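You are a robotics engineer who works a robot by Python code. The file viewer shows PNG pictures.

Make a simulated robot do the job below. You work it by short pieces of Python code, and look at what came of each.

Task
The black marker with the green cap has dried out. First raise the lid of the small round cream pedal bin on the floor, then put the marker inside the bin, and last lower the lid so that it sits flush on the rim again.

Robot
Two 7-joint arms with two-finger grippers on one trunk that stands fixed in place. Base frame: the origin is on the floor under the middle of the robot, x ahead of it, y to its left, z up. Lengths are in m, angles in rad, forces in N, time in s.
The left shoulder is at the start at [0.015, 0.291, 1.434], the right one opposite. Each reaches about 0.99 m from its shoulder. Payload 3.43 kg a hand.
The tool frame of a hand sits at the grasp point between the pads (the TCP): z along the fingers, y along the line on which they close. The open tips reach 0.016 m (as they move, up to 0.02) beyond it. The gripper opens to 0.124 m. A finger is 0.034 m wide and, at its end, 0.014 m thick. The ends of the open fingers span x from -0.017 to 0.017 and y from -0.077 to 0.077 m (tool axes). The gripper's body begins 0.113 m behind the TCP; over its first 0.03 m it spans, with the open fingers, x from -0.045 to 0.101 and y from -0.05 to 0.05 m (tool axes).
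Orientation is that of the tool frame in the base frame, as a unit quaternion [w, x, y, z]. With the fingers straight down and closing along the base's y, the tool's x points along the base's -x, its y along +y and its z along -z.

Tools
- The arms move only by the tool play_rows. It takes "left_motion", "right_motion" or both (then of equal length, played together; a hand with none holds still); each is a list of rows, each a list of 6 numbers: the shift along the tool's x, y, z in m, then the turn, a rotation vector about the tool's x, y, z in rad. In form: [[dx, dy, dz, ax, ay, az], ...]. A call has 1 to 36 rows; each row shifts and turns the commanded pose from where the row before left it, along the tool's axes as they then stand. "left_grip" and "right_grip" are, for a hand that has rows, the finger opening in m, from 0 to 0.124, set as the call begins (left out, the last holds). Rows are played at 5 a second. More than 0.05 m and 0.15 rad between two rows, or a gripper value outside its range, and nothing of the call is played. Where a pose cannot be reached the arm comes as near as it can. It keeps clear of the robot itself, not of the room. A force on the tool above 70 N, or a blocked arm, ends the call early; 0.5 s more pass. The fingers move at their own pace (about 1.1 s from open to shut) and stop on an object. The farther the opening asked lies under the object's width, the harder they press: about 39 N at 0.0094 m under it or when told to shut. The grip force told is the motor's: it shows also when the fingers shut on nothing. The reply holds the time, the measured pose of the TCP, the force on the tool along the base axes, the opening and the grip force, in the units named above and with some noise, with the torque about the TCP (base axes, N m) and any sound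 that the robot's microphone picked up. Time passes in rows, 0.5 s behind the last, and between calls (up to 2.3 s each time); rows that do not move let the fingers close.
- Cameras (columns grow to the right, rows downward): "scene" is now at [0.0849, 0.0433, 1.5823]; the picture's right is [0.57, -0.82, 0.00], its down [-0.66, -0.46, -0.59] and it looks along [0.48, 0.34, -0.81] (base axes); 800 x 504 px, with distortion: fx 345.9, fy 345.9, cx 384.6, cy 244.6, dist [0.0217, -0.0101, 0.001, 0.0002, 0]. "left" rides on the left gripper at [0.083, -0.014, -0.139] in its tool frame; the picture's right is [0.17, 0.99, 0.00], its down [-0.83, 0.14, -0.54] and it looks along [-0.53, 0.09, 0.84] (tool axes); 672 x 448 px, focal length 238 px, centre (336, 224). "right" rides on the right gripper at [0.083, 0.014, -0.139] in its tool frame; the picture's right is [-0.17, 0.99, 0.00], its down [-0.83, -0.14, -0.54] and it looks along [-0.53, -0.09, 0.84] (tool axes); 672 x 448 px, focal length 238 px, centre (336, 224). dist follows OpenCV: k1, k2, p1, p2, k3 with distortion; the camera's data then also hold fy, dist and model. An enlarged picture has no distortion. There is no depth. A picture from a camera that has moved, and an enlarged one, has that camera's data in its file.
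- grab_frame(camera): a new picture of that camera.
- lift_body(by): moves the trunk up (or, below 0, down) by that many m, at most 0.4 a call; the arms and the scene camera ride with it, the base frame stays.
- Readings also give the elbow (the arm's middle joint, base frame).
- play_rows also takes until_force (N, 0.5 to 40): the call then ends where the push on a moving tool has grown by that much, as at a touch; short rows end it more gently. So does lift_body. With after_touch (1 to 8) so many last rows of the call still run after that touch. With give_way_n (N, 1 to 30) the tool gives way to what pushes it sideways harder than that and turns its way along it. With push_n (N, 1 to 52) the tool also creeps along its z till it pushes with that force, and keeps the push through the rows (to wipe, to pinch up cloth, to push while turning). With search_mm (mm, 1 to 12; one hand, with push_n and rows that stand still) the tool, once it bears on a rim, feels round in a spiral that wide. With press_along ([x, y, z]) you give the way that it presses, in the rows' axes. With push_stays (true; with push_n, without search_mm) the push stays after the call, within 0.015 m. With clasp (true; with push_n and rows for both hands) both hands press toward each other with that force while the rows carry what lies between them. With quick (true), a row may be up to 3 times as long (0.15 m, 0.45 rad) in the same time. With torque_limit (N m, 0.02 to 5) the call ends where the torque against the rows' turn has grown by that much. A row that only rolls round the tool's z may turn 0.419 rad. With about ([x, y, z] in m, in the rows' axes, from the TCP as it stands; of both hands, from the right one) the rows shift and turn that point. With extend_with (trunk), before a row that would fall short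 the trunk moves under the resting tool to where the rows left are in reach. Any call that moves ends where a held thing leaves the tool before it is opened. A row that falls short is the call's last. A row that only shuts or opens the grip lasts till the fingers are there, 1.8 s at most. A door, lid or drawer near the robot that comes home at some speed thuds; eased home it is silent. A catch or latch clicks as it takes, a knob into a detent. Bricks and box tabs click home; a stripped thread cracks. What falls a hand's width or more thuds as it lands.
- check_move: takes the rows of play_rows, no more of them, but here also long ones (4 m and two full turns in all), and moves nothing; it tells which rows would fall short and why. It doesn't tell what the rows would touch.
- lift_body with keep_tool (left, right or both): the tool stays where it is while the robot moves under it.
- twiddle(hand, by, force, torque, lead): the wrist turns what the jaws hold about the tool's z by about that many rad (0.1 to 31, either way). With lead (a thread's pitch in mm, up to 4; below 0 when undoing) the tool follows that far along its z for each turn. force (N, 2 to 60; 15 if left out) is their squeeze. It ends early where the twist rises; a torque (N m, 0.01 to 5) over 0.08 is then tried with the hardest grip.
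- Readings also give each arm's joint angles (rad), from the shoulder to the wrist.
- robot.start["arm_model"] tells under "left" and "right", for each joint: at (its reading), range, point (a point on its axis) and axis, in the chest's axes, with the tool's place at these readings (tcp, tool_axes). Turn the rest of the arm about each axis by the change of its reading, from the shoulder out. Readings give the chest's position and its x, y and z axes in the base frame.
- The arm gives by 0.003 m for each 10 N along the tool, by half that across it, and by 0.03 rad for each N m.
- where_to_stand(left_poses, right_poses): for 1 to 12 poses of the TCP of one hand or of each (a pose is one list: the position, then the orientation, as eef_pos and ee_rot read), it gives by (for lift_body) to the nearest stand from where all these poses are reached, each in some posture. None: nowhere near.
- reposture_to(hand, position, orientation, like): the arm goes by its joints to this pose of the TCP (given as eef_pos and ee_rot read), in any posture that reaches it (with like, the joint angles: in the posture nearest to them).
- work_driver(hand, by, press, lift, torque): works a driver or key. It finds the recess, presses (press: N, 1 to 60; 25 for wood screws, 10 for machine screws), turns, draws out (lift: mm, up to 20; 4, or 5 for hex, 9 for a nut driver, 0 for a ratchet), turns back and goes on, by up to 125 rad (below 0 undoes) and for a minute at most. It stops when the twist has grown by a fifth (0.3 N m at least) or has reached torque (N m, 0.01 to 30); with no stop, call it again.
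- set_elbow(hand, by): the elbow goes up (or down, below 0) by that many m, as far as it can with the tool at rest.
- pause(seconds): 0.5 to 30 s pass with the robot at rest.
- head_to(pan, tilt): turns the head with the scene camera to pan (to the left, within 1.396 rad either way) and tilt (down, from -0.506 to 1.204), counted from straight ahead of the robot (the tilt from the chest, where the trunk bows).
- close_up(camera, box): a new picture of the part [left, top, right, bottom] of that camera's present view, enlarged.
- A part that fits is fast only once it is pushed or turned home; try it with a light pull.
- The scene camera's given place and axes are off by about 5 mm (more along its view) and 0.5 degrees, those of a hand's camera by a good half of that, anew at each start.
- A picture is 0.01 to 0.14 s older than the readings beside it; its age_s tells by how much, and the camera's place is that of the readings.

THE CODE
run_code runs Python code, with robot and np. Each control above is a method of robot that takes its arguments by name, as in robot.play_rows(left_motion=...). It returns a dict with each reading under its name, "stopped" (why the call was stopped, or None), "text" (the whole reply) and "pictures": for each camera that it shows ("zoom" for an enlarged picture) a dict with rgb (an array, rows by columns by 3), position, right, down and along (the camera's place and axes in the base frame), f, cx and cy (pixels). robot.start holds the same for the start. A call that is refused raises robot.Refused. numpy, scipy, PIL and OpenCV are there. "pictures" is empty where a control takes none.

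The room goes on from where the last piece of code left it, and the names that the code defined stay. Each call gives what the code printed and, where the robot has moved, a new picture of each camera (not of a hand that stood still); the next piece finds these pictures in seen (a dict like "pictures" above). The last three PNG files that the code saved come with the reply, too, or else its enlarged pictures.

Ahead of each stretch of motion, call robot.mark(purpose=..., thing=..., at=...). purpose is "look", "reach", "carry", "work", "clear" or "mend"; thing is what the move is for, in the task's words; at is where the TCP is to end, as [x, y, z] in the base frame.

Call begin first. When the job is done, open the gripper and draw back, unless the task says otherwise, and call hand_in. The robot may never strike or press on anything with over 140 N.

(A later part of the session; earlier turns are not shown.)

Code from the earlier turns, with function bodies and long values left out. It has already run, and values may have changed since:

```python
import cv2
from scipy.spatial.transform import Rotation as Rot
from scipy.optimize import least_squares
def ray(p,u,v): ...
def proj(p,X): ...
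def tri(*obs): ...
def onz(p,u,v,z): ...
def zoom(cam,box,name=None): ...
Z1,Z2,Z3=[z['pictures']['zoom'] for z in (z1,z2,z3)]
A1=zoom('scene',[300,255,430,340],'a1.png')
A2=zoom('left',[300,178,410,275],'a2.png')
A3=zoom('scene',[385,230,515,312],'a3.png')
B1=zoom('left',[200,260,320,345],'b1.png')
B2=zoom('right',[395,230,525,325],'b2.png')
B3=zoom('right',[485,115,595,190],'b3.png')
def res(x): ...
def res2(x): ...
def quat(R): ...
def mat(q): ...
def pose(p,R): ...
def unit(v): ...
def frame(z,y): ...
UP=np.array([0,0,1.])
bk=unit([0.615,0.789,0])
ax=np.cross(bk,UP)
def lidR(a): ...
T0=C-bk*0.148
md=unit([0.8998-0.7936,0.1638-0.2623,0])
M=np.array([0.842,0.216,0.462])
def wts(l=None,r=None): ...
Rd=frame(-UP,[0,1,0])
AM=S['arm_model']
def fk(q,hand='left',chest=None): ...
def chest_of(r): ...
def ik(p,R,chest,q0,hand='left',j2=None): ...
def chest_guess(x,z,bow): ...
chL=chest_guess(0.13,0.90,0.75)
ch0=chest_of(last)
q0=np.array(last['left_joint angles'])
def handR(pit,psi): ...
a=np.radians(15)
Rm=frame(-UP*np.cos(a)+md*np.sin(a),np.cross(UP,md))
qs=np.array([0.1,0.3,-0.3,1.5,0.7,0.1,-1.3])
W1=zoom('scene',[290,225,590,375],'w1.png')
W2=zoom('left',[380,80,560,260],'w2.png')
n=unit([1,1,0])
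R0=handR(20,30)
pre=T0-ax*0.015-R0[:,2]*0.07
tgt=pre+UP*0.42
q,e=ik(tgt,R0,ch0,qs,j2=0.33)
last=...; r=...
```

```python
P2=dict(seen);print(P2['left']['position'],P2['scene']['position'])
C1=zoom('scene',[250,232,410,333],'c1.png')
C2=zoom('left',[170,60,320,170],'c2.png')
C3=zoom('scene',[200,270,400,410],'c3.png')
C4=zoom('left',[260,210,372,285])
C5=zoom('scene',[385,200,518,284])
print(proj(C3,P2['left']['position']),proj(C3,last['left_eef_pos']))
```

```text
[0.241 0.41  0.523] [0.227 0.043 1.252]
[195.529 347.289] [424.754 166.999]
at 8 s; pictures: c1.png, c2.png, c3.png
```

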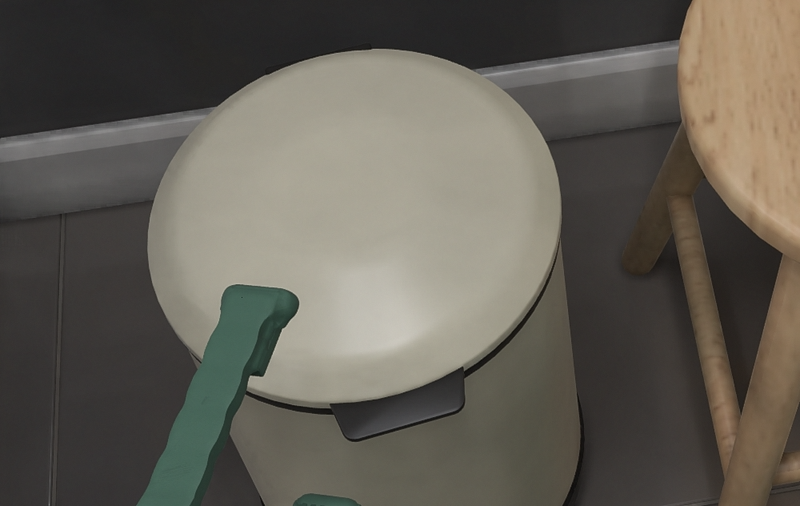

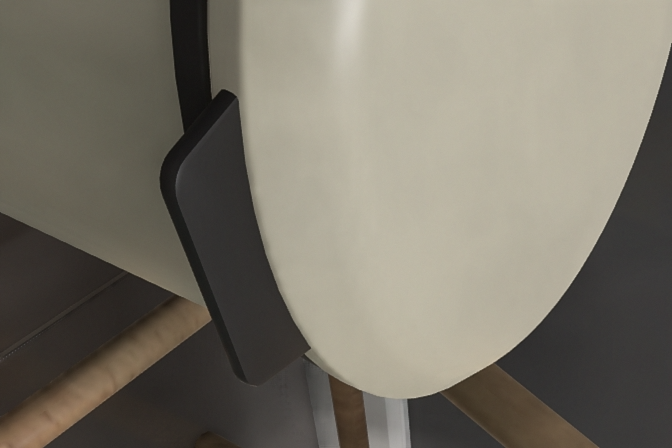

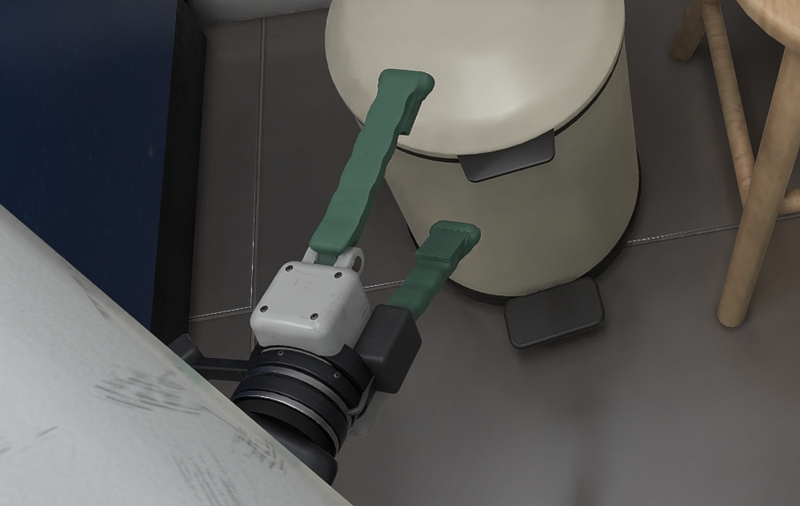

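```python
print('rootL',tri((A2,254,80),(B3,350,125),(C2,237,97)),tri((C1,330,404),(C2,237,97)))
print('rootR',tri((A2,148,168),(B3,178,303),(C2,311,348)),tri((C1,464,367),(C2,311,348)))
robot.mark(purpose='reach',thing='lid of the cream pedal bin',at=[0.402,0.385,0.38])
r=robot.lift_body(by=-0.13);print(r['text']);last=r
if abs(r['left_eef_pos'][2]-0.38)<0.01 and not r['stopped']:
    r=robot.lift_body(by=-0.11,keep_tool='left');print(r['text']);last=r
```

```text
rootL (array([0.466, 0.446, 0.349]), [0.0012, 0.001, 0.0009]) (array([0.461, 0.444, 0.353]), [0.0009, 0.0009])
rootR (array([0.526, 0.397, 0.351]), [0.0016, 0.0015, 0.0007]) (array([0.522, 0.396, 0.353]), [0.0008, 0.0008])
clock: 10.3
left_eef_pos: [0.401, 0.3842, 0.3801]
left_ee_rot: [0.381, 0.397, 0.699, 0.456]
left_ft_force: [-0.4, 0.1, 0.9]
left_wrist_torque: [0.02, -0.03, -0.02]
left_width: 0.124
left_grip_force: 0.0
left_joint angles: [0.056, 0.168, -0.272, 1.693, 0.672, 0.206, -1.061]
left_elbow: [-0.0804, 0.3475, 0.6712]
right_eef_pos: [0.3544, 0.0015, 0.3192]
right_ee_rot: [-0.001, 0.0, 1.0, 0.0]
right_ft_force: [-0.7, 0.4, 0.6]
right_wrist_torque: [0.05, 0.01, -0.04]
right_width: 0.1242
right_grip_force: 0.1
right_joint angles: [0.728, 0.054, -1.012, 1.635, 0.297, -1.573, 0.717]
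right_elbow: [0.1508, -0.286, 0.5954]
trunk travel left (down, up): [-0.14, 0.451]
chest position: [0.1306, 0.0, 0.9947]
chest axes: [[0.7237, 0.0, -0.6901], [0.0, 1.0, -0.0001], [0.6901, 0.0, 0.7237]]
head pan, tilt: [0.613, 0.939]
clock: 11.7
left_eef_pos: [0.4011, 0.3844, 0.3798]
left_ee_rot: [0.381, 0.398, 0.699, 0.456]
left_ft_force: [0.4, -0.3, -0.3]
left_wrist_torque: [-0.01, 0.01, 0.02]
left_width: 0.124
left_grip_force: 0.0
left_joint angles: [-0.005, 0.197, -0.278, 1.873, 0.686, 0.143, -1.115]
left_elbow: [-0.0895, 0.3609, 0.6471]
right_eef_pos: [0.3554, 0.0025, 0.2762]
right_ee_rot: [-0.001, 0.0, 1.0, 0.0]
right_ft_force: [0.3, -0.5, 0.4]
right_wrist_torque: [-0.02, 0.0, 0.01]
right_width: 0.1242
right_grip_force: 0.0
right_joint angles: [0.759, 0.073, -1.056, 1.667, 0.33, -1.585, 0.726]
right_elbow: [0.1578, -0.2938, 0.5494]
right hand out of reach, approached as far as the arm can: row 1 (row 1: the arm would meet the robot's body; short by 0.068 m and 0.0 rad)
trunk travel left (down, up): [-0.098, 0.492]
chest position: [0.1449, 0.0001, 0.9485]
chest axes: [[0.699, 0.0, -0.7151], [0.0, 1.0, 0.0], [0.7151, 0.0, 0.699]]
head pan, tilt: [0.613, 0.939]
at 12 s; pictures: scene, right, left
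```

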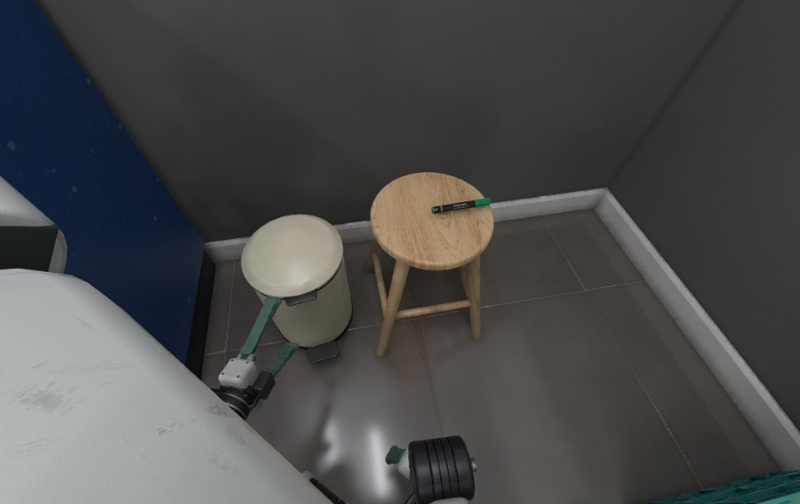

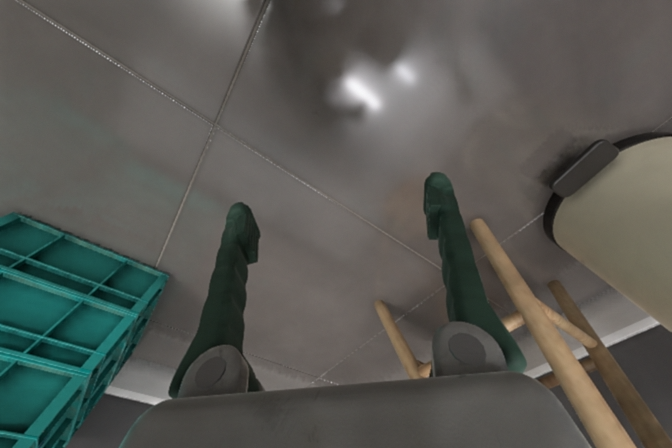

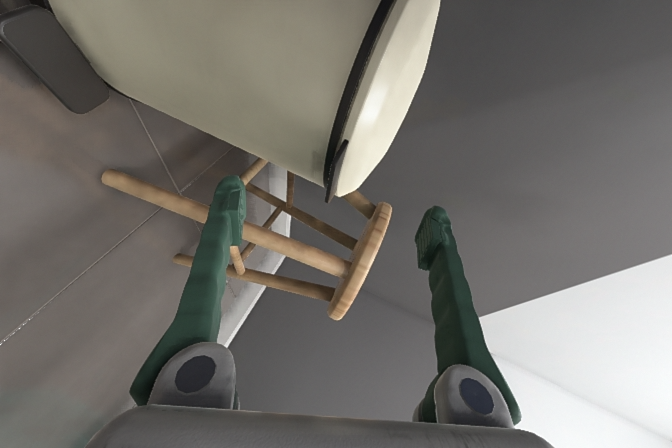

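```python
P3=dict(seen);ch=chest_of(last);qn=np.array(last['left_joint angles'])
D1=zoom('scene',[215,203,385,310],'d1.png')
D2=zoom('left',[285,125,405,205],'d2.png')
D3=zoom('scene',[355,165,525,272],'d3.png')
for tilt in (5,10,15,20,25):
    a=np.radians(tilt);Rm=frame(-UP*np.cos(a)+md*np.sin(a),np.cross(UP,md))
    q,e=ik(M,Rm,ch,np.array([1.5,0.2,0,0.8,0,-1,-0.7]),j2=0.2);print(tilt,q,round(e,4))
for z in (0.3,0.2,0.15,0.1):
    q,e=ik(np.array([0.567,0.516,z]),frame(-UP,bk),ch,np.array([1.0,0.2,0,0.8,0,-1,-0.7]),j2=0.3);print(z,q,round(e,4),fk(q,'left',ch)[2][3])
```

```text
5 [ 1.932  0.046 -0.284  0.307 -1.004 -1.177  0.323] 0.0002
10 [ 1.944  0.116 -0.57   0.382 -1.197 -0.862  0.608] 0.0002
15 [ 1.861  0.192 -0.587  0.593 -1.237 -0.795  0.708] 0.0
20 [ 1.722  0.197 -0.338  0.761 -1.215 -0.937  0.599] 0.0
25 [ 1.627  0.198 -0.217  0.879 -1.185 -0.955  0.525] 0.0
0.3 [ 1.071  0.298  0.515  1.161 -1.376 -1.456  0.134] 0.0 [0.284 0.419 0.592]
0.2 [ 1.016  0.299  0.319  0.957 -0.607 -1.204 -0.471] 0.0 [0.268 0.414 0.585]
0.15 [ 1.096  0.299  0.252  0.694 -0.398 -1.03  -0.652] 0.0 [0.296 0.412 0.594]
0.1 [ 1.321  0.27   0.426  0.171 -0.005 -0.744 -1.159] 0.0075 [0.368 0.407 0.631]
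at 12 s; pictures: d1.png, d2.png, d3.png
```

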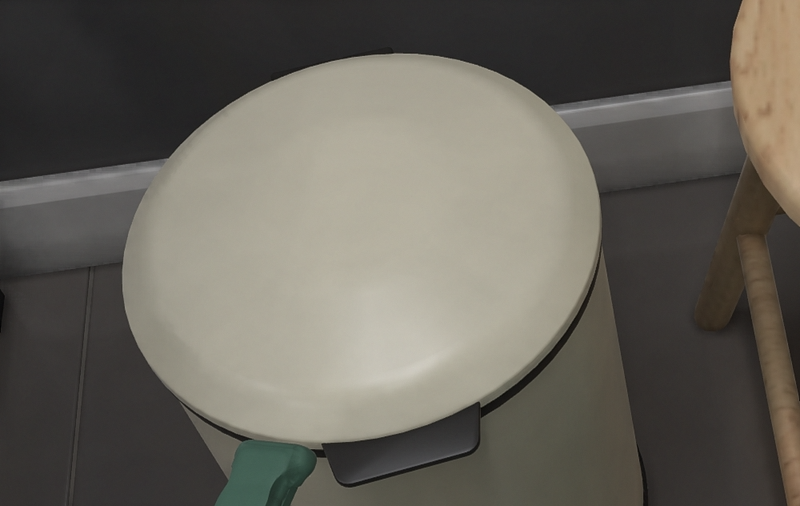

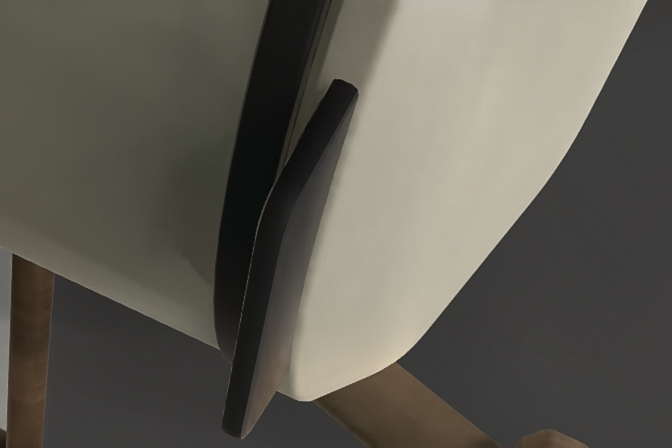

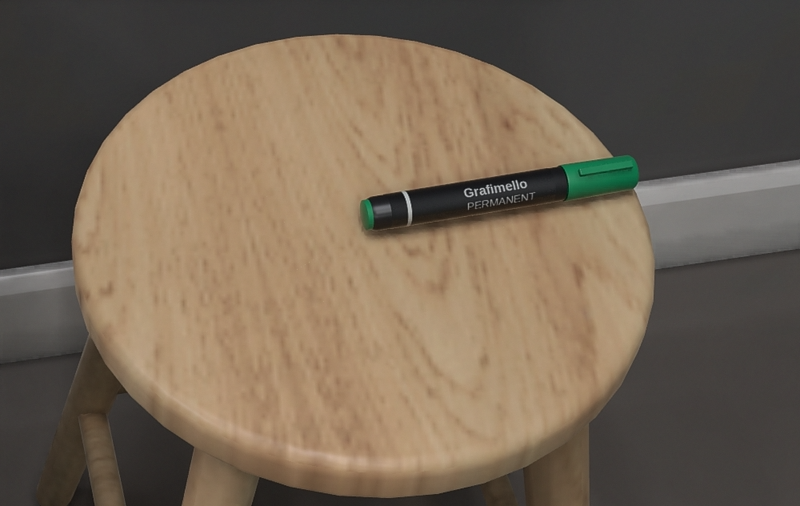

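```python
def adj(p,o):
    Rm_=np.stack([p['right'],p['down'],p['along']],1)
    R2=Rm_@Rot.from_rotvec(o[3:]).as_matrix()
    q={k:v for k,v in p.items()};q['position']=p['position']+Rm_@o[:3];q['right'],q['down'],q['along']=R2.T
    return q
SC,LF,RT=0,1,2
obs={
'rootL':[(SC,A1,341,400),(LF,A2,254,80),(RT,B3,350,125),(SC,C1,330,404),(LF,C2,237,97),(SC,D1,321,444),(LF,D2,359,92)],
'rootR':[(SC,A1,457,367),(LF,A2,148,168),(RT,B3,178,303),(SC,C1,464,367),(LF,C2,311,348),(SC,D1,480,402)],
'hL':[(SC,A1,261,87),(LF,A2,521,352),(SC,C1,266,69),(SC,D1,272,74)],
'hR':[(SC,A1,355,63),(LF,A2,430,412),(SC,C1,371,43),(SC,D1,392,47)],
'mend':[(SC,A3,369,241),(LF,B1,280,286),(SC,D3,366,215)],
'mcap':[(SC,A3,524,212),(LF,B1,147,361),(RT,B2,198,372),(SC,D3,563,183)],
'mtip':[(SC,A3,582,203),(RT,B2,155,402),(SC,D3,634,171)],
}
outl=[(SC,D1,[(122,277),(130,232),(129,320),(150,362),(180,395),(601,205),(596,170)]),(SC,C1,[(148,247),(155,205),(155,295),(561,205),(556,170)]),
(LF,A2,[(126,255),(132,297),(131,210),(566,230),(560,275),(560,190)]),(RT,Z3,[(599,200),(590,160),(550,125),(340,417),(285,402)]),(LF,C2,[(395,398),(360,391)]),(LF,D2,[(303,401)])]
names=list(obs)
def unpack(x): return x[:18].reshape(3,6),dict(zip(names,x[18:18+3*len(names)].reshape(-1,3))),x[-3:]
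def resb(x):
    o,P,c=unpack(x);r=[]
    sig=np.array([[.005,.005,.008]+[.009]*3,[.003]*3+[.005]*3,[.003]*3+[.005]*3])
    r+=list((o/sig).ravel())
    for k in names:
        for ci,p,u,v in obs[k]:
            O,d=ray(adj(p,o[ci]),u,v);r+=list(np.cross(P[k]-O,d)/0.001)
    zt=(P['rootL'][2]+P['rootR'][2])/2
    r.append((P['rootL'][2]-P['rootR'][2])/0.0003);r.append((P['hL'][2]-P['hR'][2])/0.0005)
    r.append((P['mend'][2]-P['mcap'][2])/0.001);r.append((P['mtip'][2]-P['mcap'][2])/0.001)
    for k in('rootL','rootR'): r.append((np.hypot(*(P[k][:2]-c[:2]))-c[2])/0.0007)
    for ci,p,pts in outl:
        for u,v in pts:
            O,d=ray(adj(p,o[ci]),u,v);th=np.linspace(0,2*np.pi,3000)
            Q=np.stack([c[0]+c[2]*np.cos(th),c[1]+c[2]*np.sin(th),0*th+zt],1)
            dd=np.linalg.norm(np.cross(Q-O,d),axis=1);i=dd.argmin()
            tt=np.array([-np.sin(th[i]),np.cos(th[i]),0]);r.append((Q[i]-O)@unit(np.cross(tt,d))/0.0012)
    return r
x0=np.concatenate([np.zeros(18)]+[tri(*[a[1:] for a in obs[k]])[0] for k in names]+[[.567,.516,.123]])
fb=least_squares(resb,x0,x_scale=0.01,loss='soft_l1');OFF,PP,cc=unpack(fb.x)
np.set_printoptions(precision=4)
print(OFF,PP,cc,np.sqrt(np.mean(np.square(fb.fun))))
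axn=unit(PP['rootR']-PP['rootL']);print(axn,unit(PP['hR']-PP['hL']),unit((PP['hR']+PP['hL']-PP['rootR']-PP['rootL'])*[1,1,0]))
zt=PP['rootL'][2];C=np.array([cc[0],cc[1],zt])
bk=unit((PP['hR']+PP['hL']-PP['rootR']-PP['rootL'])*[1,1,0]);ax=np.cross(bk,UP)
def binc(X): X=np.array(X);return np.array([(X-C)@ax,(X-C)@bk,X[2]])
for k in ('rootL','rootR','hL','hR'): print(k,binc(PP[k]))
for uv in((352,484),(410,468),(470,450)): print('tab front',binc(onz(adj(D1,OFF[0]),*uv,zt)))
print('root bottom',binc(onz(adj(D2,OFF[1]),335,80,zt-0.004)))
```

```text
[[-0.0004 -0.0008 -0.0068  0.0019  0.0003  0.0006]
 [-0.0014 -0.002   0.0034  0.0017  0.0008  0.0001]
 [-0.0003  0.     -0.0031 -0.0008  0.0025 -0.0028]] {'rootL': array([0.4612, 0.4448, 0.3537]), 'rootR': array([0.5223, 0.3977, 0.3537]), 'hL': array([0.6131, 0.6349, 0.3554]), 'hR': array([0.6677, 0.593 , 0.3554]), 'mend': array([0.7983, 0.2621, 0.4588]), 'mcap': array([0.8735, 0.1914, 0.459 ]), 'mtip': array([0.9005, 0.1659, 0.4589])} [0.5645 0.5154 0.125 ] 0.36234554440136446
[ 0.7917 -0.6109 -0.    ] [ 0.7938 -0.6082  0.0007] [0.6107 0.7919 0.    ]
rootL [-0.0387 -0.119   0.3537]
rootR [ 0.0384 -0.119   0.3537]
hL [-0.0345  0.1242  0.3554]
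hR [0.0343 0.1244 0.3554]
tab front [-0.0279 -0.145   0.3537]
tab front [-0.0001 -0.1448  0.3537]
tab front [ 0.0292 -0.1439  0.3537]
root bottom [-0.0394 -0.1206  0.3497]
at 12 s; pictures: none, as the robot has not moved
```

```python
from scipy.spatial.transform import Slerp
def cur(r=None):
    r=r or last
    return np.array(r['left_eef_pos']),mat(r['left_ee_rot'])
def rows_of(poses,start=None):
    p,R=start or cur();rows=[]
    for p2,R2 in poses:
        rows.append([float(v) for v in list(R.T@(p2-p))+list(Rot.from_matrix(R.T@R2).as_rotvec())]);p,R=p2,R2
    return rows
def ease(n): t=np.arange(1,n+1)/n;return 0.5-0.5*np.cos(np.pi*t)
def bez(pts,t):
    pts=[np.array(p,float) for p in pts]
    while len(pts)>1: pts=[a*(1-t)+b*t for a,b in zip(pts,pts[1:])]
    return pts[0]
def slerp(Ra,Rb,t): return Ra@Rot.from_rotvec(t*Rot.from_matrix(Ra.T@Rb).as_rotvec()).as_matrix()
def B(l,b,z): return np.array([C[0],C[1],0])+ax*l+bk*b+UP*z
H=B(0,0.124,0.349);Wc=0.028
Kt=np.array([0.014,-Wc/2,0.019])
def cage(ang,b=-0.128,z=0.345,l=-0.024,pit=None,psi=None):
    # K: leading corner of the lower pad, given in the shut lid's frame
    if pit is None: pit=15+ang*0.62
    if psi is None: psi=24-ang*0.10
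    R=handR(pit,psi);K=H+lidR(np.radians(ang))@(B(l,b,z)-H)
    return K-R@Kt,R
p0,R0=cur();p1,R1=cage(0,b=-0.131,z=0.337)
print(binc(p0),binc(p1))
app=[(bez([p0,p1-R1[:,2]*0.035,p1],t),slerp(R0,R1,min(1,t*1.2))) for t in ease(8)]
arc=[cage(a) for a in np.linspace(0,110,23)]
print(robot.check_move(left_motion=rows_of(app+arc))['text'])
q=qn
for a in range(0,111,10):
    q,e=ik(*cage(a),ch,q,j2=0.2);J=fk(q,'left',ch)[2];print(a,q,round(e,4),J[3],J[5],round(J[5]@n,3))
```

```text
[-0.0494 -0.2036  0.3798] [-0.0189 -0.1496  0.3565]
left hand would fall short: row 19, 20, 21, 22, 23, 24, 25 (row 19: the arm can't take that pose from this posture; short by 0.01 m and 0.017 rad; another posture of the arm reaches the last pose; with extend_with the robot looks for a place from which the rows are in reach)
0 [ 0.2062  0.1997 -0.3465  1.7155  0.8617  0.0956 -1.1223] 0.0 [-0.0273  0.3567  0.6023] [0.2491 0.3006 0.4224] 0.389
10 [ 0.1323  0.2001 -0.2778  1.9749  0.7834 -0.1279 -1.2226] 0.0 [-0.0505  0.3589  0.6169] [0.2594 0.3069 0.4918] 0.4
20 [ 0.112   0.2001 -0.205   2.1848  0.7349 -0.387  -1.291 ] 0.0 [-0.0561  0.3612  0.6212] [0.2762 0.3215 0.5589] 0.423
30 [ 0.1529  0.2001 -0.1087  2.3441  0.6932 -0.6862 -1.3344] 0.0 [-0.0424  0.3641  0.6129] [0.299  0.344  0.6224] 0.455
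40 [ 0.2561  0.2002  0.0373  2.4401  0.591  -1.0208 -1.3153] 0.0 [-0.0076  0.3688  0.5946] [0.3276 0.3738 0.6806] 0.496
50 [ 0.591   0.1995  0.0315  2.4599  1.3369 -1.3796 -2.1087] 0.0 [0.1132 0.3683 0.5586] [0.3612 0.4102 0.7321] 0.545
60 [ 0.6922  0.2007  0.282   2.3941  0.7574 -1.6619 -1.6818] 0.0 [0.1504 0.3766 0.5577] [0.3993 0.4523 0.7756] 0.602
70 [ 0.8997  0.2004  0.439   2.2635  0.5674 -1.8615 -1.6579] 0.0 [0.2262 0.381  0.5648] [0.441  0.4991 0.8103] 0.665
80 [ 1.1029  0.2005  0.5734  2.0849  0.3505 -1.9694 -1.6157] 0.0 [0.2972 0.3848 0.5861] [0.4854 0.5493 0.8352] 0.732
90 [ 1.3077  0.1961  0.7262  1.8669  0.0253 -2.0071 -1.4853] 0.0005 [0.3623 0.387  0.6203] [0.5316 0.6016 0.8495] 0.801
100 [ 1.4651  0.2627  0.8059  1.5994 -0.2043 -2.0071 -1.3413] 0.0004 [0.4029 0.4134 0.661 ] [0.5784 0.6551 0.8536] 0.872
110 [ 1.6576  0.3678  0.9498  1.2123 -0.7203 -1.99   -0.9447] 0.0002 [0.4363 0.4538 0.7204] [0.6249 0.7079 0.8474] 0.942
at 12 s; pictures: scene
```

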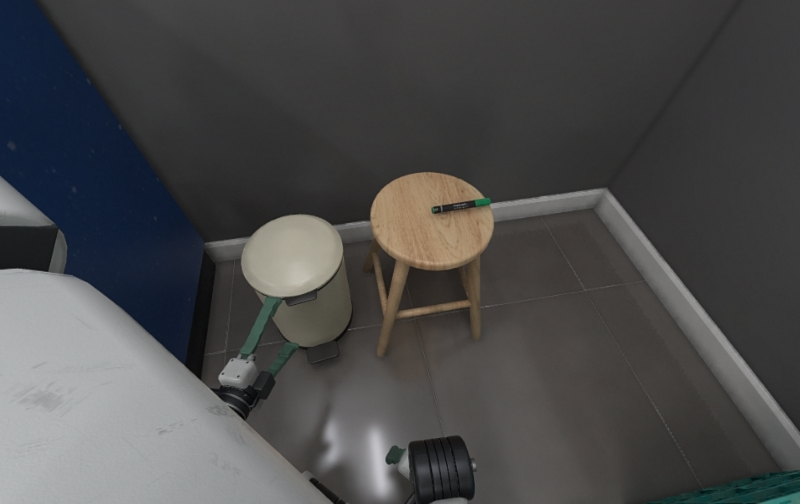

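```python
rg=np.array(AM['left']['range'])
def track(poses,q,chest=None,sub=3,start=None):
    chest=chest or ch;out=[];p,R=start or fk(q,'left',chest)[:2]
    R=Rot.from_matrix(R).as_matrix()
    for p2,R2 in poses:
        for t in np.arange(1,sub+1)/sub:
            q,e=ik(p+(p2-p)*t,slerp(R,R2,t),chest,q)
        out.append(np.append(q,e));p,R=p2,R2
    return np.array(out)
np.set_printoptions(precision=2)
angs=np.linspace(0,110,23)
for k in (0.35,0.45,0.55):
    for pe in (15,5,-3):
        f_=lambda a:cage(a,pit=15+k*a,psi=np.interp(a,[0,55,110],[24,pe,pe]))
        ps=app+[f_(a) for a in angs]
        Q=track(ps,qn,sub=1)
        print(k,pe,robot.check_move(left_motion=rows_of(ps))['text'][:90],'| maxstep',np.abs(np.diff(Q[:,:7],axis=0)).max().round(2),'J2',Q[:,1].min().round(2),'J4',Q[:,3].max().round(2),'J5',Q[:,4].min().round(2),Q[:,4].max().round(2),'J6',Q[:,5].min().round(2))
```

```text
0.35 15 left hand would fall short: row 23, 24, 25, 26, 27, 28, 29, 30, 31 (row 23: the arm would  | maxstep 0.89 J2 -0.02 J4 2.44 J5 0.69 1.39 J6 -1.67
0.35 5 left hand would fall short: row 22, 23, 24, 25, 26, 27, 28, 29, 30, 31 (row 22: the arm wo | maxstep 0.24 J2 -0.29 J4 2.4 J5 0.69 1.47 J6 -1.12
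0.35 -3 left hand would fall short: row 21, 22, 23, 24, 25, 26, 27, 28, 29, 30, 31 (row 21: the ar | maxstep 0.19 J2 -0.34 J4 2.34 J5 0.69 1.47 J6 -0.88
0.45 15 left hand would fall short: row 21, 22, 23, 24, 25, 26, 27, 28, 29, 30, 31 (row 21: the ar | maxstep 1.26 J2 -0.29 J4 2.45 J5 0.69 1.47 J6 -1.86
0.45 5 left hand would fall short: row 20, 21, 22, 23, 24, 25, 26, 27, 28, 29, 30, 31 (row 20: th | maxstep 0.33 J2 -0.37 J4 2.42 J5 0.69 1.47 J6 -1.04
0.45 -3 left hand would fall short: row 19, 20, 21, 22, 23, 24, 25, 26, 27, 28, 29, 30, 31 (row 19 | maxstep 0.25 J2 -0.4 J4 2.36 J5 0.69 1.47 J6 -0.76
0.55 15 left hand would fall short: row 19, 20, 21, 22, 23, 24, 25, 26, 27, 28, 29, 30, 31 (row 19 | maxstep 1.27 J2 -0.33 J4 2.46 J5 0.69 1.47 J6 -2.0
0.55 5 left hand would fall short: row 18, 19, 20, 21, 22, 23, 24, 25, 26, 27, 28, 29, 30, 31 (ro | maxstep 0.45 J2 -0.4 J4 2.43 J5 0.69 1.47 J6 -0.97
0.55 -3 left hand would fall short: row 18, 19, 20, 21, 22, 23, 24, 25, 26, 27, 28, 29, 30, 31 (ro | maxstep 0.31 J2 -0.4 J4 2.38 J5 0.69 1.47 J6 -0.79
at 12 s; pictures: scene
```

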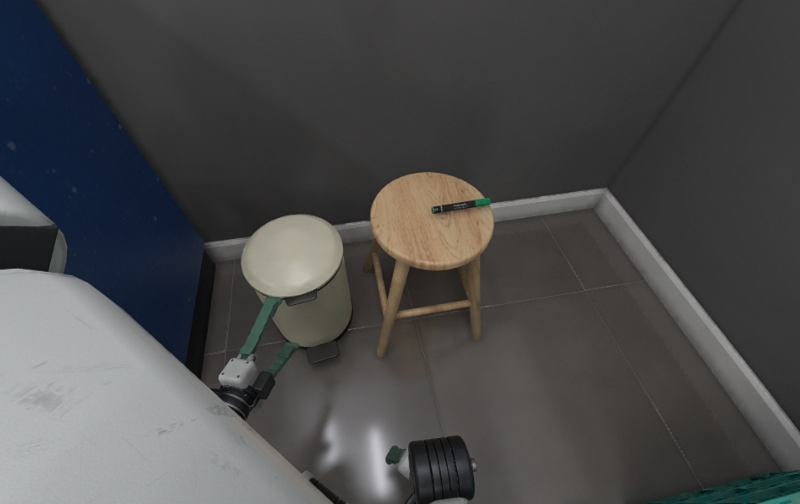

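```python
for k in (0.35,0.45,0.55):
    for pm,pe in ((24,12),(24,20),(28,15),(28,24),(33,20),(33,28)):
        f_=lambda a:cage(a,pit=15+k*a,psi=np.interp(a,[0,40,60,110],[24,pm,pm,pe]))
        ps=app+[f_(a) for a in angs]
        Q=track(ps,qn,sub=1)
        print(k,pm,pe,robot.check_move(left_motion=rows_of(ps))['text'][:70],'| maxstep',np.abs(np.diff(Q[:,:7],axis=0)).max().round(2),'J2',Q[:,1].min().round(2),Q[:,1].max().round(2),'J4',Q[:,3].max().round(2),'J5',Q[:,4].min().round(2),Q[:,4].max().round(2),'J6',Q[:,5].min().round(2))
```

```text
0.35 24 12 every row is in reach | maxstep 0.52 J2 0.11 1.85 J4 2.44 J5 -0.81 0.75 J6 -1.11
0.35 24 20 every row is in reach | maxstep 0.5 J2 0.11 1.68 J4 2.44 J5 -0.73 0.75 J6 -1.08
0.35 28 15 every row is in reach | maxstep 0.34 J2 0.11 1.76 J4 2.43 J5 -0.76 0.75 J6 -0.98
0.35 28 24 every row is in reach | maxstep 0.33 J2 0.11 1.6 J4 2.43 J5 -0.65 0.75 J6 -0.95
0.35 33 20 every row is in reach | maxstep 0.23 J2 0.11 1.65 J4 2.4 J5 -0.67 0.75 J6 -0.82
0.35 33 28 every row is in reach | maxstep 0.23 J2 0.11 1.55 J4 2.4 J5 -0.56 0.75 J6 -0.79
0.45 24 12 every row is in reach | maxstep 0.63 J2 0.11 1.88 J4 2.45 J5 -0.94 0.75 J6 -1.09
0.45 24 20 every row is in reach | maxstep 0.63 J2 0.11 1.75 J4 2.45 J5 -0.88 0.75 J6 -1.09
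0.45 28 15 every row is in reach | maxstep 0.39 J2 0.11 1.81 J4 2.44 J5 -0.89 0.75 J6 -0.96
0.45 28 24 every row is in reach | maxstep 0.39 J2 0.11 1.68 J4 2.44 J5 -0.8 0.75 J6 -0.96
0.45 33 20 every row is in reach | maxstep 0.27 J2 0.11 1.73 J4 2.41 J5 -0.82 0.75 J6 -0.8
0.45 33 28 every row is in reach | maxstep 0.27 J2 0.11 1.63 J4 2.41 J5 -0.72 0.75 J6 -0.8
0.55 24 12 every row is in reach | maxstep 0.72 J2 0.11 1.97 J4 2.46 J5 -1.01 0.75 J6 -1.1
0.55 24 20 every row is in reach | maxstep 0.72 J2 0.11 1.85 J4 2.46 J5 -0.97 0.75 J6 -1.1
0.55 28 15 every row is in reach | maxstep 0.45 J2 0.11 1.9 J4 2.44 J5 -0.98 0.75 J6 -0.97
0.55 28 24 every row is in reach | maxstep 0.45 J2 0.11 1.79 J4 2.44 J5 -0.9 0.75 J6 -0.97
0.55 33 20 every row is in reach | maxstep 0.3 J2 0.11 1.83 J4 2.42 J5 -0.92 0.75 J6 -0.8
0.55 33 28 every row is in reach | maxstep 0.3 J2 0.11 1.74 J4 2.42 J5 -0.83 0.75 J6 -0.8
at 12 s; pictures: scene
```

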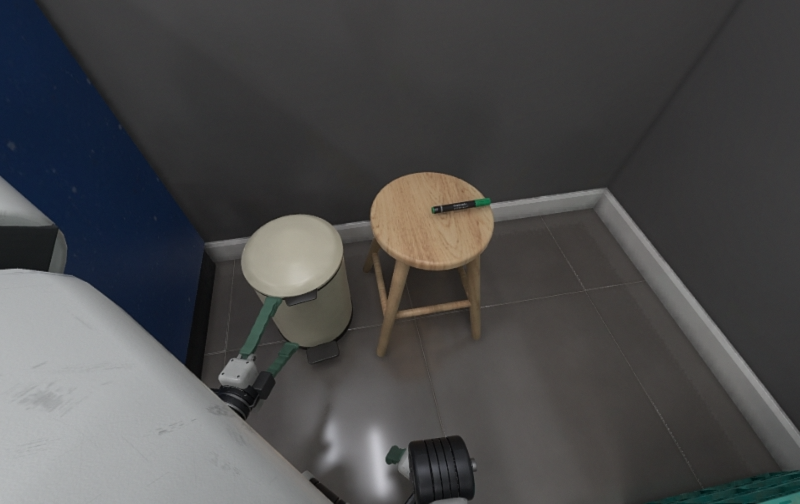

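```python
np.set_printoptions(precision=3)
def jac(q,hand,chest):
    P,T,_=fk(q,hand,chest);J=np.zeros((6,7))
    for i in range(7):
        d=q.copy();d[i]+=1e-5;P2_,T2,_=fk(d,hand,chest)
        J[:3,i]=(P2_-P)/1e-5;J[3:,i]=Rot.from_matrix(T2@np.linalg.inv(T)).as_rotvec()/1e-5
    return P,T,J
def dls(p,R,q,chest,hand='left',it=4):
    q=np.array(q,float)
    for _ in range(it):
        P,T,J=jac(q,hand,chest);e=np.r_[p-P,Rot.from_matrix(R@T.T).as_rotvec()]
        q=np.clip(q+J.T@np.linalg.solve(J@J.T+1e-5*np.eye(6),e),rg[:,0],rg[:,1])
    return q,np.linalg.norm(e)
hist=[((0.0179,1.4107,np.arcsin(.2637)),0.7897,0.7272),((0.091,1.1314,np.arcsin(.602)),0.5095,0.449),((0.1306,0.9947,np.arcsin(.6901)),0.380,0.319),((0.1449,0.9485,np.arcsin(.7151)),0.380,0.276)]
ql=np.array([-0.112,0.326,-0.55,1.527,0.888,-0.03,-0.918]);qr=np.array([0.361,-0.08,-0.738,1.381,-0.044,-1.503,0.784])
for a_,b_ in zip(hist,hist[1:]):
    for t in np.linspace(0,1,11)[1:]:
        c_=chest_guess(*(np.array(a_[0])*(1-t)+np.array(b_[0])*t))
        ql,_=dls(np.array([0.4015,0.384,a_[1]*(1-t)+b_[1]*t]),R0,ql,c_)
        qr,_=dls(np.array([0.355,0.002,a_[2]*(1-t)+b_[2]*t]),Rd,qr,c_,'right')
    print(ql,qr)
def track(poses,q,sub=2):
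    out=[];p,R=fk(q,'left',ch)[:2];R=Rot.from_matrix(R).as_matrix()
    for p2,R2 in poses:
        for t in np.arange(1,sub+1)/sub: q,e=dls(p+(p2-p)*t,slerp(R,R2,t),q,ch)
        out.append(np.append(q,e));p,R=p2,R2
    return np.array(out)
for pm in (33,40,47):
    f_=lambda a:cage(a,pit=15+0.45*a,psi=np.interp(a,[0,40,60,110],[24,pm,pm,pm-5]))
    Q=track(app+[f_(a) for a in angs],qn)
    print(pm)
    for a,q in list(zip(angs,Q[8:]))[::2]: print(a,q,fk(q,'left',ch)[2][3])
```

```text
[ 0.104  0.32  -0.519  1.61   0.912  0.07  -0.937] [ 0.641  0.005 -0.87   1.555  0.012 -1.548  0.858]
[ 0.13   0.326 -0.514  1.662  0.932  0.116 -0.94 ] [ 0.721  0.057 -0.957  1.645  0.042 -1.575  0.917]
[ 0.074  0.373 -0.518  1.852  0.959  0.068 -1.019] [ 0.748  0.077 -0.992  1.676  0.052 -1.585  0.942]
33
0.0 [ 0.18   0.121 -0.24   1.729  0.742  0.136 -1.177  0.   ] [-0.037  0.33   0.604]
10.0 [ 0.102  0.196 -0.228  1.956  0.691 -0.052 -1.195  0.   ] [-0.06   0.359  0.623]
20.0 [ 0.051  0.282 -0.183  2.143  0.634 -0.247 -1.16   0.   ] [-0.07   0.393  0.64 ]
30.0 [ 0.022  0.4   -0.106  2.286  0.559 -0.445 -1.041  0.   ] [-0.067  0.438  0.658]
40.0 [-0.008  0.588  0.005  2.375  0.445 -0.618 -0.782  0.   ] [-0.049  0.505  0.689]
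50.0 [-0.054  0.84   0.145  2.415  0.296 -0.77  -0.398  0.   ] [-0.011  0.581  0.743]
60.0 [-0.255  1.131  0.438  2.392  0.048 -0.785  0.137  0.   ] [0.042 0.645 0.834]
70.0 [-0.37   1.235  0.765  2.315 -0.328 -0.692  0.545  0.   ] [0.071 0.662 0.871]
80.0 [-0.356  1.306  0.909  2.185 -0.565 -0.541  0.74   0.   ] [0.097 0.669 0.885]
90.0 [-0.33   1.392  0.957  2.013 -0.675 -0.38   0.816  0.   ] [0.128 0.674 0.899]
100.0 [-0.323  1.499  0.952  1.809 -0.709 -0.215  0.842  0.   ] [0.166 0.677 0.917]
110.0 [-0.353  1.629  0.918  1.577 -0.693 -0.032  0.857  0.   ] [0.21  0.674 0.936]
40
0.0 [ 0.18   0.121 -0.24   1.729  0.742  0.136 -1.177  0.   ] [-0.037  0.33   0.604]
10.0 [ 0.091  0.222 -0.225  1.955  0.669 -0.04  -1.166  0.   ] [-0.062  0.369  0.627]
20.0 [ 0.024  0.34  -0.17   2.134  0.587 -0.211 -1.081  0.   ] [-0.073  0.414  0.651]
30.0 [-0.032  0.497 -0.076  2.262  0.487 -0.36  -0.895  0.   ] [-0.07   0.472  0.681]
40.0 [-0.107  0.705  0.064  2.33   0.366 -0.445 -0.591  0.   ] [-0.051  0.542  0.729]
50.0 [-0.187  0.903  0.235  2.366  0.252 -0.549 -0.271  0.   ] [-0.017  0.598  0.78 ]
60.0 [-0.343  1.079  0.51   2.341  0.066 -0.552  0.102  0.   ] [0.018 0.638 0.839]
70.0 [-0.425  1.164  0.774  2.269 -0.198 -0.491  0.408  0.   ] [0.043 0.653 0.868]
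80.0 [-0.423  1.238  0.921  2.146 -0.406 -0.375  0.598  0.   ] [0.07  0.663 0.881]
90.0 [-0.402  1.329  0.98   1.981 -0.526 -0.238  0.699  0.   ] [0.104 0.671 0.893]
100.0 [-0.391  1.44   0.98   1.783 -0.578 -0.088  0.752  0.   ] [0.143 0.676 0.909]
110.0 [-0.409  1.573  0.944  1.556 -0.574  0.083  0.792  0.   ] [0.19  0.676 0.926]
47
0.0 [ 0.18   0.121 -0.24   1.729  0.742  0.136 -1.177  0.   ] [-0.037  0.33   0.604]
10.0 [ 0.08   0.247 -0.221  1.953  0.648 -0.027 -1.137  0.   ] [-0.064  0.378  0.631]
20.0 [-0.001  0.396 -0.157  2.121  0.545 -0.167 -1.007  0.   ] [-0.074  0.435  0.662]
30.0 [-0.079  0.579 -0.046  2.229  0.431 -0.257 -0.775  0.   ] [-0.069  0.501  0.703]
40.0 [-0.184  0.784  0.117  2.269  0.32  -0.257 -0.466  0.   ] [-0.048  0.565  0.758]
50.0 [-0.279  0.934  0.301  2.3    0.23  -0.329 -0.198  0.   ] [-0.021  0.606  0.802]
60.0 [-0.399  1.05   0.546  2.275  0.084 -0.326  0.087  0.   ] [0.004 0.633 0.844]
70.0 [-0.458  1.124  0.765  2.206 -0.111 -0.283  0.331  0.   ] [0.027 0.648 0.867]
80.0 [-0.459  1.198  0.901  2.089 -0.28  -0.193  0.505  0.   ] [0.054 0.659 0.879]
90.0 [-0.44   1.29   0.96   1.931 -0.392 -0.077  0.616  0.   ] [0.088 0.668 0.89 ]
100.0 [-0.426  1.403  0.96   1.739 -0.445  0.059  0.689  0.   ] [0.129 0.675 0.904]
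110.0 [-0.439  1.539  0.916  1.517 -0.435  0.219  0.758  0.   ] [0.178 0.677 0.92 ]
at 12 s; pictures: none, as the robot has not moved
```

```python
import re
def firstshort(rows):
    t=robot.check_move(left_motion=rows)['text']
    m=re.search(r'row (\d+)',t)
    return (None,t) if 'every row' in t else (int(m.group(1)),t)
def rollprobe(ps):
    out=[]
    base=rows_of(ps);k=36-len(base)
    for s in (1,-1):
        st=s*5.0/k
        i,t=firstshort(base+[[0,0,0,0,0,st]]*k)
        out.append(None if i is None else (round((i-len(base))*st,2),t[t.find('('):][:60]))
    return out
print('now J7',qn[6],rollprobe([app[-1]]))
for k,pm in ((0.45,24),(0.45,30),(0.55,24),(0.3,24)):
    f_=lambda a:cage(a,pit=15+k*a,psi=np.interp(a,[0,40,60,110],[24,pm,pm,pm-6]))
    for end in (40,70,100):
        print(k,pm,end,rollprobe([app[-1]]+[f_(a) for a in range(0,end+1,10)]))
```

```text
now J7 -1.115 [(2.29, '(row 17: joint 5, 7 at its end (1 is at the shoulder); short'), (-4.43, "(row 32: the arm would meet the robot's body; short by 0.0 m")]
0.45 24 40 [(2.0, '(row 18: joint 5, 7 at its end (1 is at the shoulder); short'), (-4.33, '(row 32: joint 7 at its end (1 is at the shoulder); short by')]
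0.45 24 70 [(4.44, '(row 33: joint 2, 7 at its end (1 is at the shoulder); short'), (-2.41, '(row 22: joint 5, 7 at its end (1 is at the shoulder); short')]
0.45 24 100 [(4.79, '(row 35: joint 2, 7 at its end (1 is at the shoulder); short'), (-2.5, '(row 24: joint 5, 7 at its end (1 is at the shoulder); short')]
0.45 30 40 [(2.33, '(row 20: joint 7 at its end (1 is at the shoulder); short by'), (-4.0, "(row 30: the arm would meet the robot's body; short by 0.001")]
0.45 30 70 [(3.89, '(row 30: joint 1, 7 at its end (1 is at the shoulder); short'), (-2.78, '(row 24: joint 5, 7 at its end (1 is at the shoulder); short')]
0.45 30 100 [(4.17, '(row 32: joint 7 at its end (1 is at the shoulder); short by'), (-2.71, '(row 25: joint 5, 7 at its end (1 is at the shoulder); short')]
0.55 24 40 [(2.17, '(row 19: joint 5, 7 at its end (1 is at the shoulder); short'), (-4.17, '(row 31: joint 7 at its end (1 is at the shoulder); short by')]
0.55 24 70 [(4.63, '(row 34: joint 2, 7 at its end (1 is at the shoulder); short'), (-2.22, '(row 21: joint 5, 7 at its end (1 is at the shoulder); short')]
0.55 24 100 [(5.0, '(row 36: joint 2, 7 at its end (1 is at the shoulder); short'), (-2.29, '(row 23: joint 5, 7 at its end (1 is at the shoulder); short')]
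0.3 24 40 [(2.0, '(row 18: joint 5, 7 at its end (1 is at the shoulder); short'), (-4.5, "(row 33: the arm would meet the robot's body; short by 0.0 m")]
0.3 24 70 [(3.52, '(row 28: joint 1, 7 at its end (1 is at the shoulder); short'), (-3.52, "(row 28: the arm would meet the robot's body; short by 0.0 m")]
0.3 24 100 [(4.79, '(row 35: joint 2, 7 at its end (1 is at the shoulder); short'), (-2.92, '(row 26: joint 5, 7 at its end (1 is at the shoulder); short')]
at 12 s; pictures: scene
```

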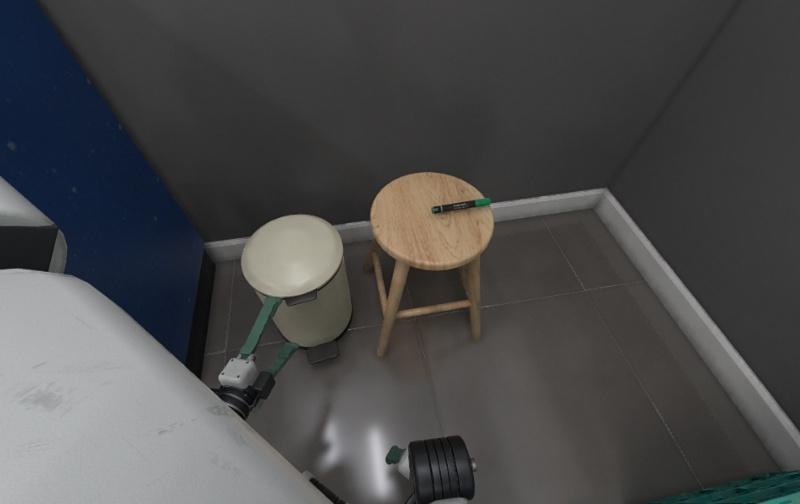

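```python
mL=AM['left'];PT=np.array(mL['point']);AX=np.array([unit(a) for a in mL['axis']]);AT=np.array(mL['at']);TC=np.array(mL['tcp']);TA=Rot.from_matrix(np.array(mL['tool_axes']).T).as_matrix()
SK=np.array([[[0,-a[2],a[1]],[a[2],0,-a[0]],[-a[1],a[0],0]] for a in AX]);SK2=SK@SK
def fkj(q,chest):
    t,R=chest;pts=np.zeros((7,3));axs=np.zeros((7,3))
    for i in range(7):
        pts[i]=R@PT[i]+t;axs[i]=R@AX[i];d=q[i]-AT[i]
        R=R@(np.eye(3)+np.sin(d)*SK[i]+(1-np.cos(d))*SK2[i]);t=pts[i]-R@PT[i]
    P=R@TC+t
    return P,R@TA,np.vstack([np.cross(axs,P-pts).T,axs.T]),pts
def logR(R): return cv2.Rodrigues(R)[0].ravel()
def dls(p,R,q,chest,it=3):
    for _ in range(it):
        P,T,J,pts=fkj(q,chest);e=np.r_[p-P,logR(R@T.T)]
        q=np.clip(q+J.T@np.linalg.solve(J@J.T+1e-5*np.eye(6),e),rg[:,0],rg[:,1])
    return q,np.linalg.norm(e)
def cabclear(E):
    a=(E[0]-E[1]+0.42)*0.7071;b=0.56-(E[0]+E[1])*0.7071
    return np.hypot(max(a,0),max(b,0))
def handR3(pit,psi,roll): return handR(pit,psi)@Rot.from_rotvec([0,0,np.radians(roll)]).as_matrix()
def cage3(ang,pit,psi,roll,b=-0.128,z=0.345,l=-0.024,w=0.04):
    R=handR3(pit,psi,roll);K=H+lidR(np.radians(ang))@(B(l,b,z)-H)
    return K-R@np.array([0.014,-w/2,0.019]),R
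out=[]
for pe in (50,60):
  for pw in (1,2):
    for psm in (14,18,24,30):
      for pse in (10,20,30):
        for rl in (0,10,20,30):
            ps=[cage3(a,15+(pe-15)*(a/100)**pw,np.interp(a,[0,50,100],[24,psm,pse]),rl*a/100) for a in range(0,101,5)]
            Q=track([app[3]]+ps,qn,sub=1);E=np.array([fkj(q[:7],ch)[3][3] for q in Q])
            out.append((min(cabclear(e) for e in E),pe,pw,psm,pse,rl,np.abs(np.diff(Q[:,:7],axis=0)).max(),Q[:,1].min(),Q[:,4].min(),Q[:,4].max(),Q[:,5].min(),Q[:,7].max(),Q[-1,6]))
np.set_printoptions(precision=2)
print('clear pe pw psm pse roll maxstep J2min J5min J5max J6min err J7')
for o in sorted(out,reverse=True):
    if o[0]>0.12 and o[11]<0.005: print(np.array(o))
```

```text
clear pe pw psm pse roll maxstep J2min J5min J5max J6min err J7
[ 0.16 50.    2.   18.   10.    0.    0.13  0.13  0.73  1.13 -1.66  0.   -1.99]
[ 0.13 50.    2.   18.   10.   10.    0.23  0.13  0.73  1.34 -1.68  0.   -2.27]
at 12 s; pictures: none, as the robot has not moved
```

```python
def chest_at(z):
    zs=[0.9485,0.9947,1.1314,1.4107]
    return chest_guess(np.interp(z,zs,[0.1449,0.1306,0.091,0.0179]),z,np.interp(z,zs,np.arcsin([.7151,.6901,.602,.2637])))
def track2(poses,q,chests):
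    out=[]
    for (p,R),c in zip(poses,chests):
        q,e=dls(p,R,q,c,it=4);out.append(np.r_[q,e,fkj(q,c)[3][3]])
    return np.array(out)
print('dz pe pw | per (psm,pse): clear/J2min/J5max/maxstep')
for dz in (0,0.1,0.15,0.2):
  for pe,pw in ((15,1),(30,2),(45,2),(45,1),(60,2),(60,1)):
    s=''
    for psm,pse in ((14,8),(18,12),(22,16),(26,22),(32,30)):
        A_=range(0,101,5)
        ps=[cage3(a,15+(pe-15)*(a/100)**pw,np.interp(a,[0,50,100],[24,psm,pse]),0) for a in A_]
        Q=track2([app[3]]+ps,qn,[ch]+[chest_at(0.9485+min(dz,0.265*np.sin(np.radians(a)))) for a in A_])
        s+=' | %.2f %5.2f %.2f %.2f%s'%(min(cabclear(e) for e in Q[:,8:]),Q[:,1].min(),np.abs(Q[:,4]).max(),np.abs(np.diff(Q[:,:7],axis=0)).max(),'!' if Q[:,7].max()>0.003 else ' ')
    print(dz,pe,pw,s)
```

```text
dz pe pw | per (psm,pse): clear/J2min/J5max/maxstep
0 15 1  | 0.18  0.11 0.89 0.08  | 0.15  0.13 0.82 0.08  | 0.13  0.13 0.76 0.08  | 0.11  0.13 0.74 0.08  | 0.09  0.13 0.74 0.08 
0 30 2  | 0.19  0.10 0.94 0.10  | 0.14  0.13 0.82 0.19  | 0.08  0.13 0.76 0.22  | 0.04  0.13 0.74 0.20  | 0.03  0.13 0.74 0.15 
0 45 2  | 0.28 -0.02 1.47 0.30! | 0.19  0.12 0.83 0.45  | 0.00  0.13 1.16 0.60  | 0.00  0.13 0.74 0.39  | 0.00  0.13 0.74 0.24 
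0 45 1  | 0.32 -0.21 1.47 0.35! | 0.22  0.13 0.86 0.19  | 0.00  0.13 0.86 0.77  | 0.00  0.13 0.74 0.40  | 0.00  0.13 0.74 0.23 
0 60 2  | 0.31 -0.30 1.47 0.60! | 0.19  0.13 0.86 0.15  | 0.00  0.13 1.30 1.00! | 0.00  0.13 0.83 0.56  | 0.00  0.13 0.74 0.31 
0 60 1  | 0.33 -0.40 1.47 0.64! | 0.17  0.13 0.89 0.29  | 0.00  0.13 0.95 1.05  | 0.00  0.13 0.84 0.52  | 0.00  0.13 0.74 0.29 
0.1 15 1  | 0.20  0.09 0.82 0.08  | 0.18  0.11 0.76 0.08  | 0.17  0.12 0.74 0.08  | 0.15  0.13 0.74 0.08  | 0.13  0.13 0.74 0.08 
0.1 30 2  | 0.18  0.09 0.81 0.08  | 0.16  0.11 0.75 0.08  | 0.13  0.12 0.74 0.09  | 0.11  0.13 0.74 0.09  | 0.10  0.13 0.74 0.08 
0.1 45 2  | 0.20  0.09 0.80 0.12  | 0.17  0.11 0.75 0.19  | 0.12  0.12 0.74 0.22  | 0.06  0.13 0.74 0.19  | 0.05  0.13 0.74 0.14 
0.1 45 1  | 0.21  0.11 0.77 0.10  | 0.17  0.12 0.74 0.17  | 0.11  0.13 0.74 0.20  | 0.06  0.13 0.74 0.16  | 0.05  0.13 0.74 0.13 
0.1 60 2  | 0.22  0.09 0.78 0.16  | 0.20  0.11 0.75 0.33  | 0.13  0.12 1.34 0.37  | 0.01  0.13 1.11 0.27  | 0.00  0.13 0.84 0.20 
0.1 60 1  | 0.23  0.12 0.74 0.14  | 0.22  0.12 0.79 0.34  | 0.08  0.13 1.31 0.35  | 0.00  0.13 1.07 0.24  | 0.00  0.13 0.82 0.18 
0.15 15 1  | 0.21  0.08 0.79 0.08  | 0.19  0.11 0.75 0.08  | 0.18  0.12 0.74 0.08  | 0.16  0.13 0.74 0.08  | 0.14  0.13 0.74 0.08 
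0.15 30 2  | 0.19  0.08 0.77 0.08  | 0.17  0.11 0.75 0.08  | 0.15  0.12 0.74 0.08  | 0.13  0.13 0.74 0.08  | 0.11  0.13 0.74 0.08 
0.15 45 2  | 0.19  0.09 0.76 0.11  | 0.16  0.11 0.75 0.14  | 0.13  0.12 0.74 0.16  | 0.09  0.13 0.74 0.15  | 0.07  0.13 0.74 0.12 
0.15 45 1  | 0.19  0.11 0.74 0.10  | 0.16  0.12 0.74 0.12  | 0.12  0.13 0.74 0.13  | 0.09  0.13 0.74 0.12  | 0.07  0.13 0.74 0.10 
0.15 60 2  | 0.22  0.09 0.76 0.15  | 0.19  0.11 0.75 0.23  | 0.14  0.12 0.95 0.25  | 0.05  0.13 0.99 0.23  | 0.02  0.13 0.83 0.16 
0.15 60 1  | 0.21  0.12 0.74 0.14  | 0.19  0.13 0.74 0.21  | 0.12  0.13 0.99 0.23  | 0.04  0.13 0.98 0.19  | 0.02  0.13 0.82 0.14 
0.2 15 1  | 0.21  0.08 0.78 0.08  | 0.20  0.11 0.75 0.08  | 0.19  0.12 0.74 0.08  | 0.17  0.13 0.74 0.08  | 0.15  0.13 0.74 0.08 
0.2 30 2  | 0.20  0.08 0.77 0.08  | 0.18  0.11 0.75 0.08  | 0.16  0.12 0.74 0.08  | 0.14  0.13 0.74 0.08  | 0.12  0.13 0.74 0.08 
0.2 45 2  | 0.19  0.09 0.76 0.09  | 0.16  0.11 0.75 0.11  | 0.14  0.12 0.74 0.12  | 0.11  0.13 0.74 0.12  | 0.09  0.13 0.74 0.11 
0.2 45 1  | 0.18  0.11 0.74 0.09  | 0.16  0.12 0.74 0.09  | 0.13  0.13 0.74 0.10  | 0.10  0.13 0.74 0.10  | 0.08  0.13 0.74 0.09 
0.2 60 2  | 0.20  0.09 0.76 0.14  | 0.17  0.11 0.75 0.17  | 0.13  0.12 0.74 0.19  | 0.08  0.13 0.81 0.19  | 0.04  0.13 0.76 0.16 
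0.2 60 1  | 0.19  0.12 0.74 0.12  | 0.17  0.13 0.74 0.15  | 0.12  0.13 0.74 0.16  | 0.07  0.13 0.81 0.15  | 0.04  0.13 0.76 0.13
at 12 s; pictures: none, as the robot has not moved
```

```python
Wc=0.05
def hook(a,pe=42,psm=15,pse=13,b=None,z=0.345):
    if b is None: b=np.interp(a,[7,22],[-0.128,-0.105])
    return cage3(a,np.interp(a,[0,60,100,115],[25,25,pe,pe+6]),np.interp(a,[0,50,100],[24,psm,pse]),0,b=b,z=z,w=Wc,l=-0.022)
p0,R0=cur();p1,R1=hook(0,b=-0.130,z=0.330)
app=[(bez([p0,p1-R1[:,2]*0.035,p1],t),slerp(R0,R1,min(1,t*1.2))) for t in ease(7)]
for pe,psm,pse in ((42,15,13),(42,13,13),(42,17,15),(48,15,15),(48,15,19),(36,15,13)):
    ps=[app[3],app[-1]]+[hook(a,pe,psm,pse) for a in range(0,111,5)]
    Q=track2(ps,qn,[ch]*len(ps))
    print(pe,psm,pse,firstshort(rows_of(ps))[1][:80],round(min(cabclear(e) for e in Q[:,8:]),2),np.abs(np.diff(Q[:,:7],axis=0)).max().round(2))
    for end in (70,100):
        print('   ',end,Q[2+end//5],[v and v[0] for v in rollprobe([app[-1]]+[hook(a,pe,psm,pse) for a in range(0,end+1,10)])])
```

```text
42 15 13 every row is in reach 0.19 0.33
    70 [ 0.54  0.29  0.09  2.31  0.79 -1.06 -1.56  0.    0.09  0.4   0.57] [2.04, -4.81]
    100 [ 1.01  0.15  0.68  1.99 -0.24 -1.39 -1.21  0.    0.26  0.37  0.57] [4.17, None]
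42 13 13 every row is in reach 0.2 0.3
    70 [ 0.58  0.23  0.09  2.31  0.87 -1.05 -1.7   0.    0.11  0.38  0.56] [1.85, -5.0]
    100 [ 1.03  0.12  0.65  1.99 -0.01 -1.39 -1.43  0.    0.27  0.36  0.57] [4.17, None]
42 17 15 every row is in reach 0.16 0.46
    70 [ 0.47  0.4   0.09  2.32  0.65 -1.06 -1.32  0.    0.07  0.44  0.59] [2.41, -4.63]
    100 [ 1.02  0.26  0.77  1.96 -0.96 -1.33 -0.53  0.    0.26  0.41  0.58] [3.96, None]
48 15 15 every row is in reach 0.19 0.62
    70 [ 0.52  0.34  0.1   2.32  0.71 -1.11 -1.45  0.    0.09  0.42  0.58] [2.59, -4.81]
    100 [ 1.21  0.07  0.93  1.93 -0.71 -1.52 -1.03  0.    0.33  0.35  0.59] [2.92, None]
48 15 19 every row is in reach 0.11 0.72
    70 [ 0.45  0.43  0.12  2.32  0.57 -1.11 -1.22  0.    0.07  0.45  0.6 ] [2.59, -4.63]
    100 [ 1.01  0.57  0.65  1.84 -1.47 -1.11  0.23  0.04  0.25  0.51  0.63] [3.96, -2.92]
36 15 13 every row is in reach 0.17 0.26
    70 [ 0.52  0.29  0.08  2.31  0.79 -1.02 -1.56  0.    0.09  0.4   0.57] [2.04, -4.81]
    100 [ 0.85  0.26  0.54  2.02 -0.18 -1.25 -1.04  0.    0.21  0.41  0.57] [4.17, -4.79]
at 12 s; pictures: scene
```

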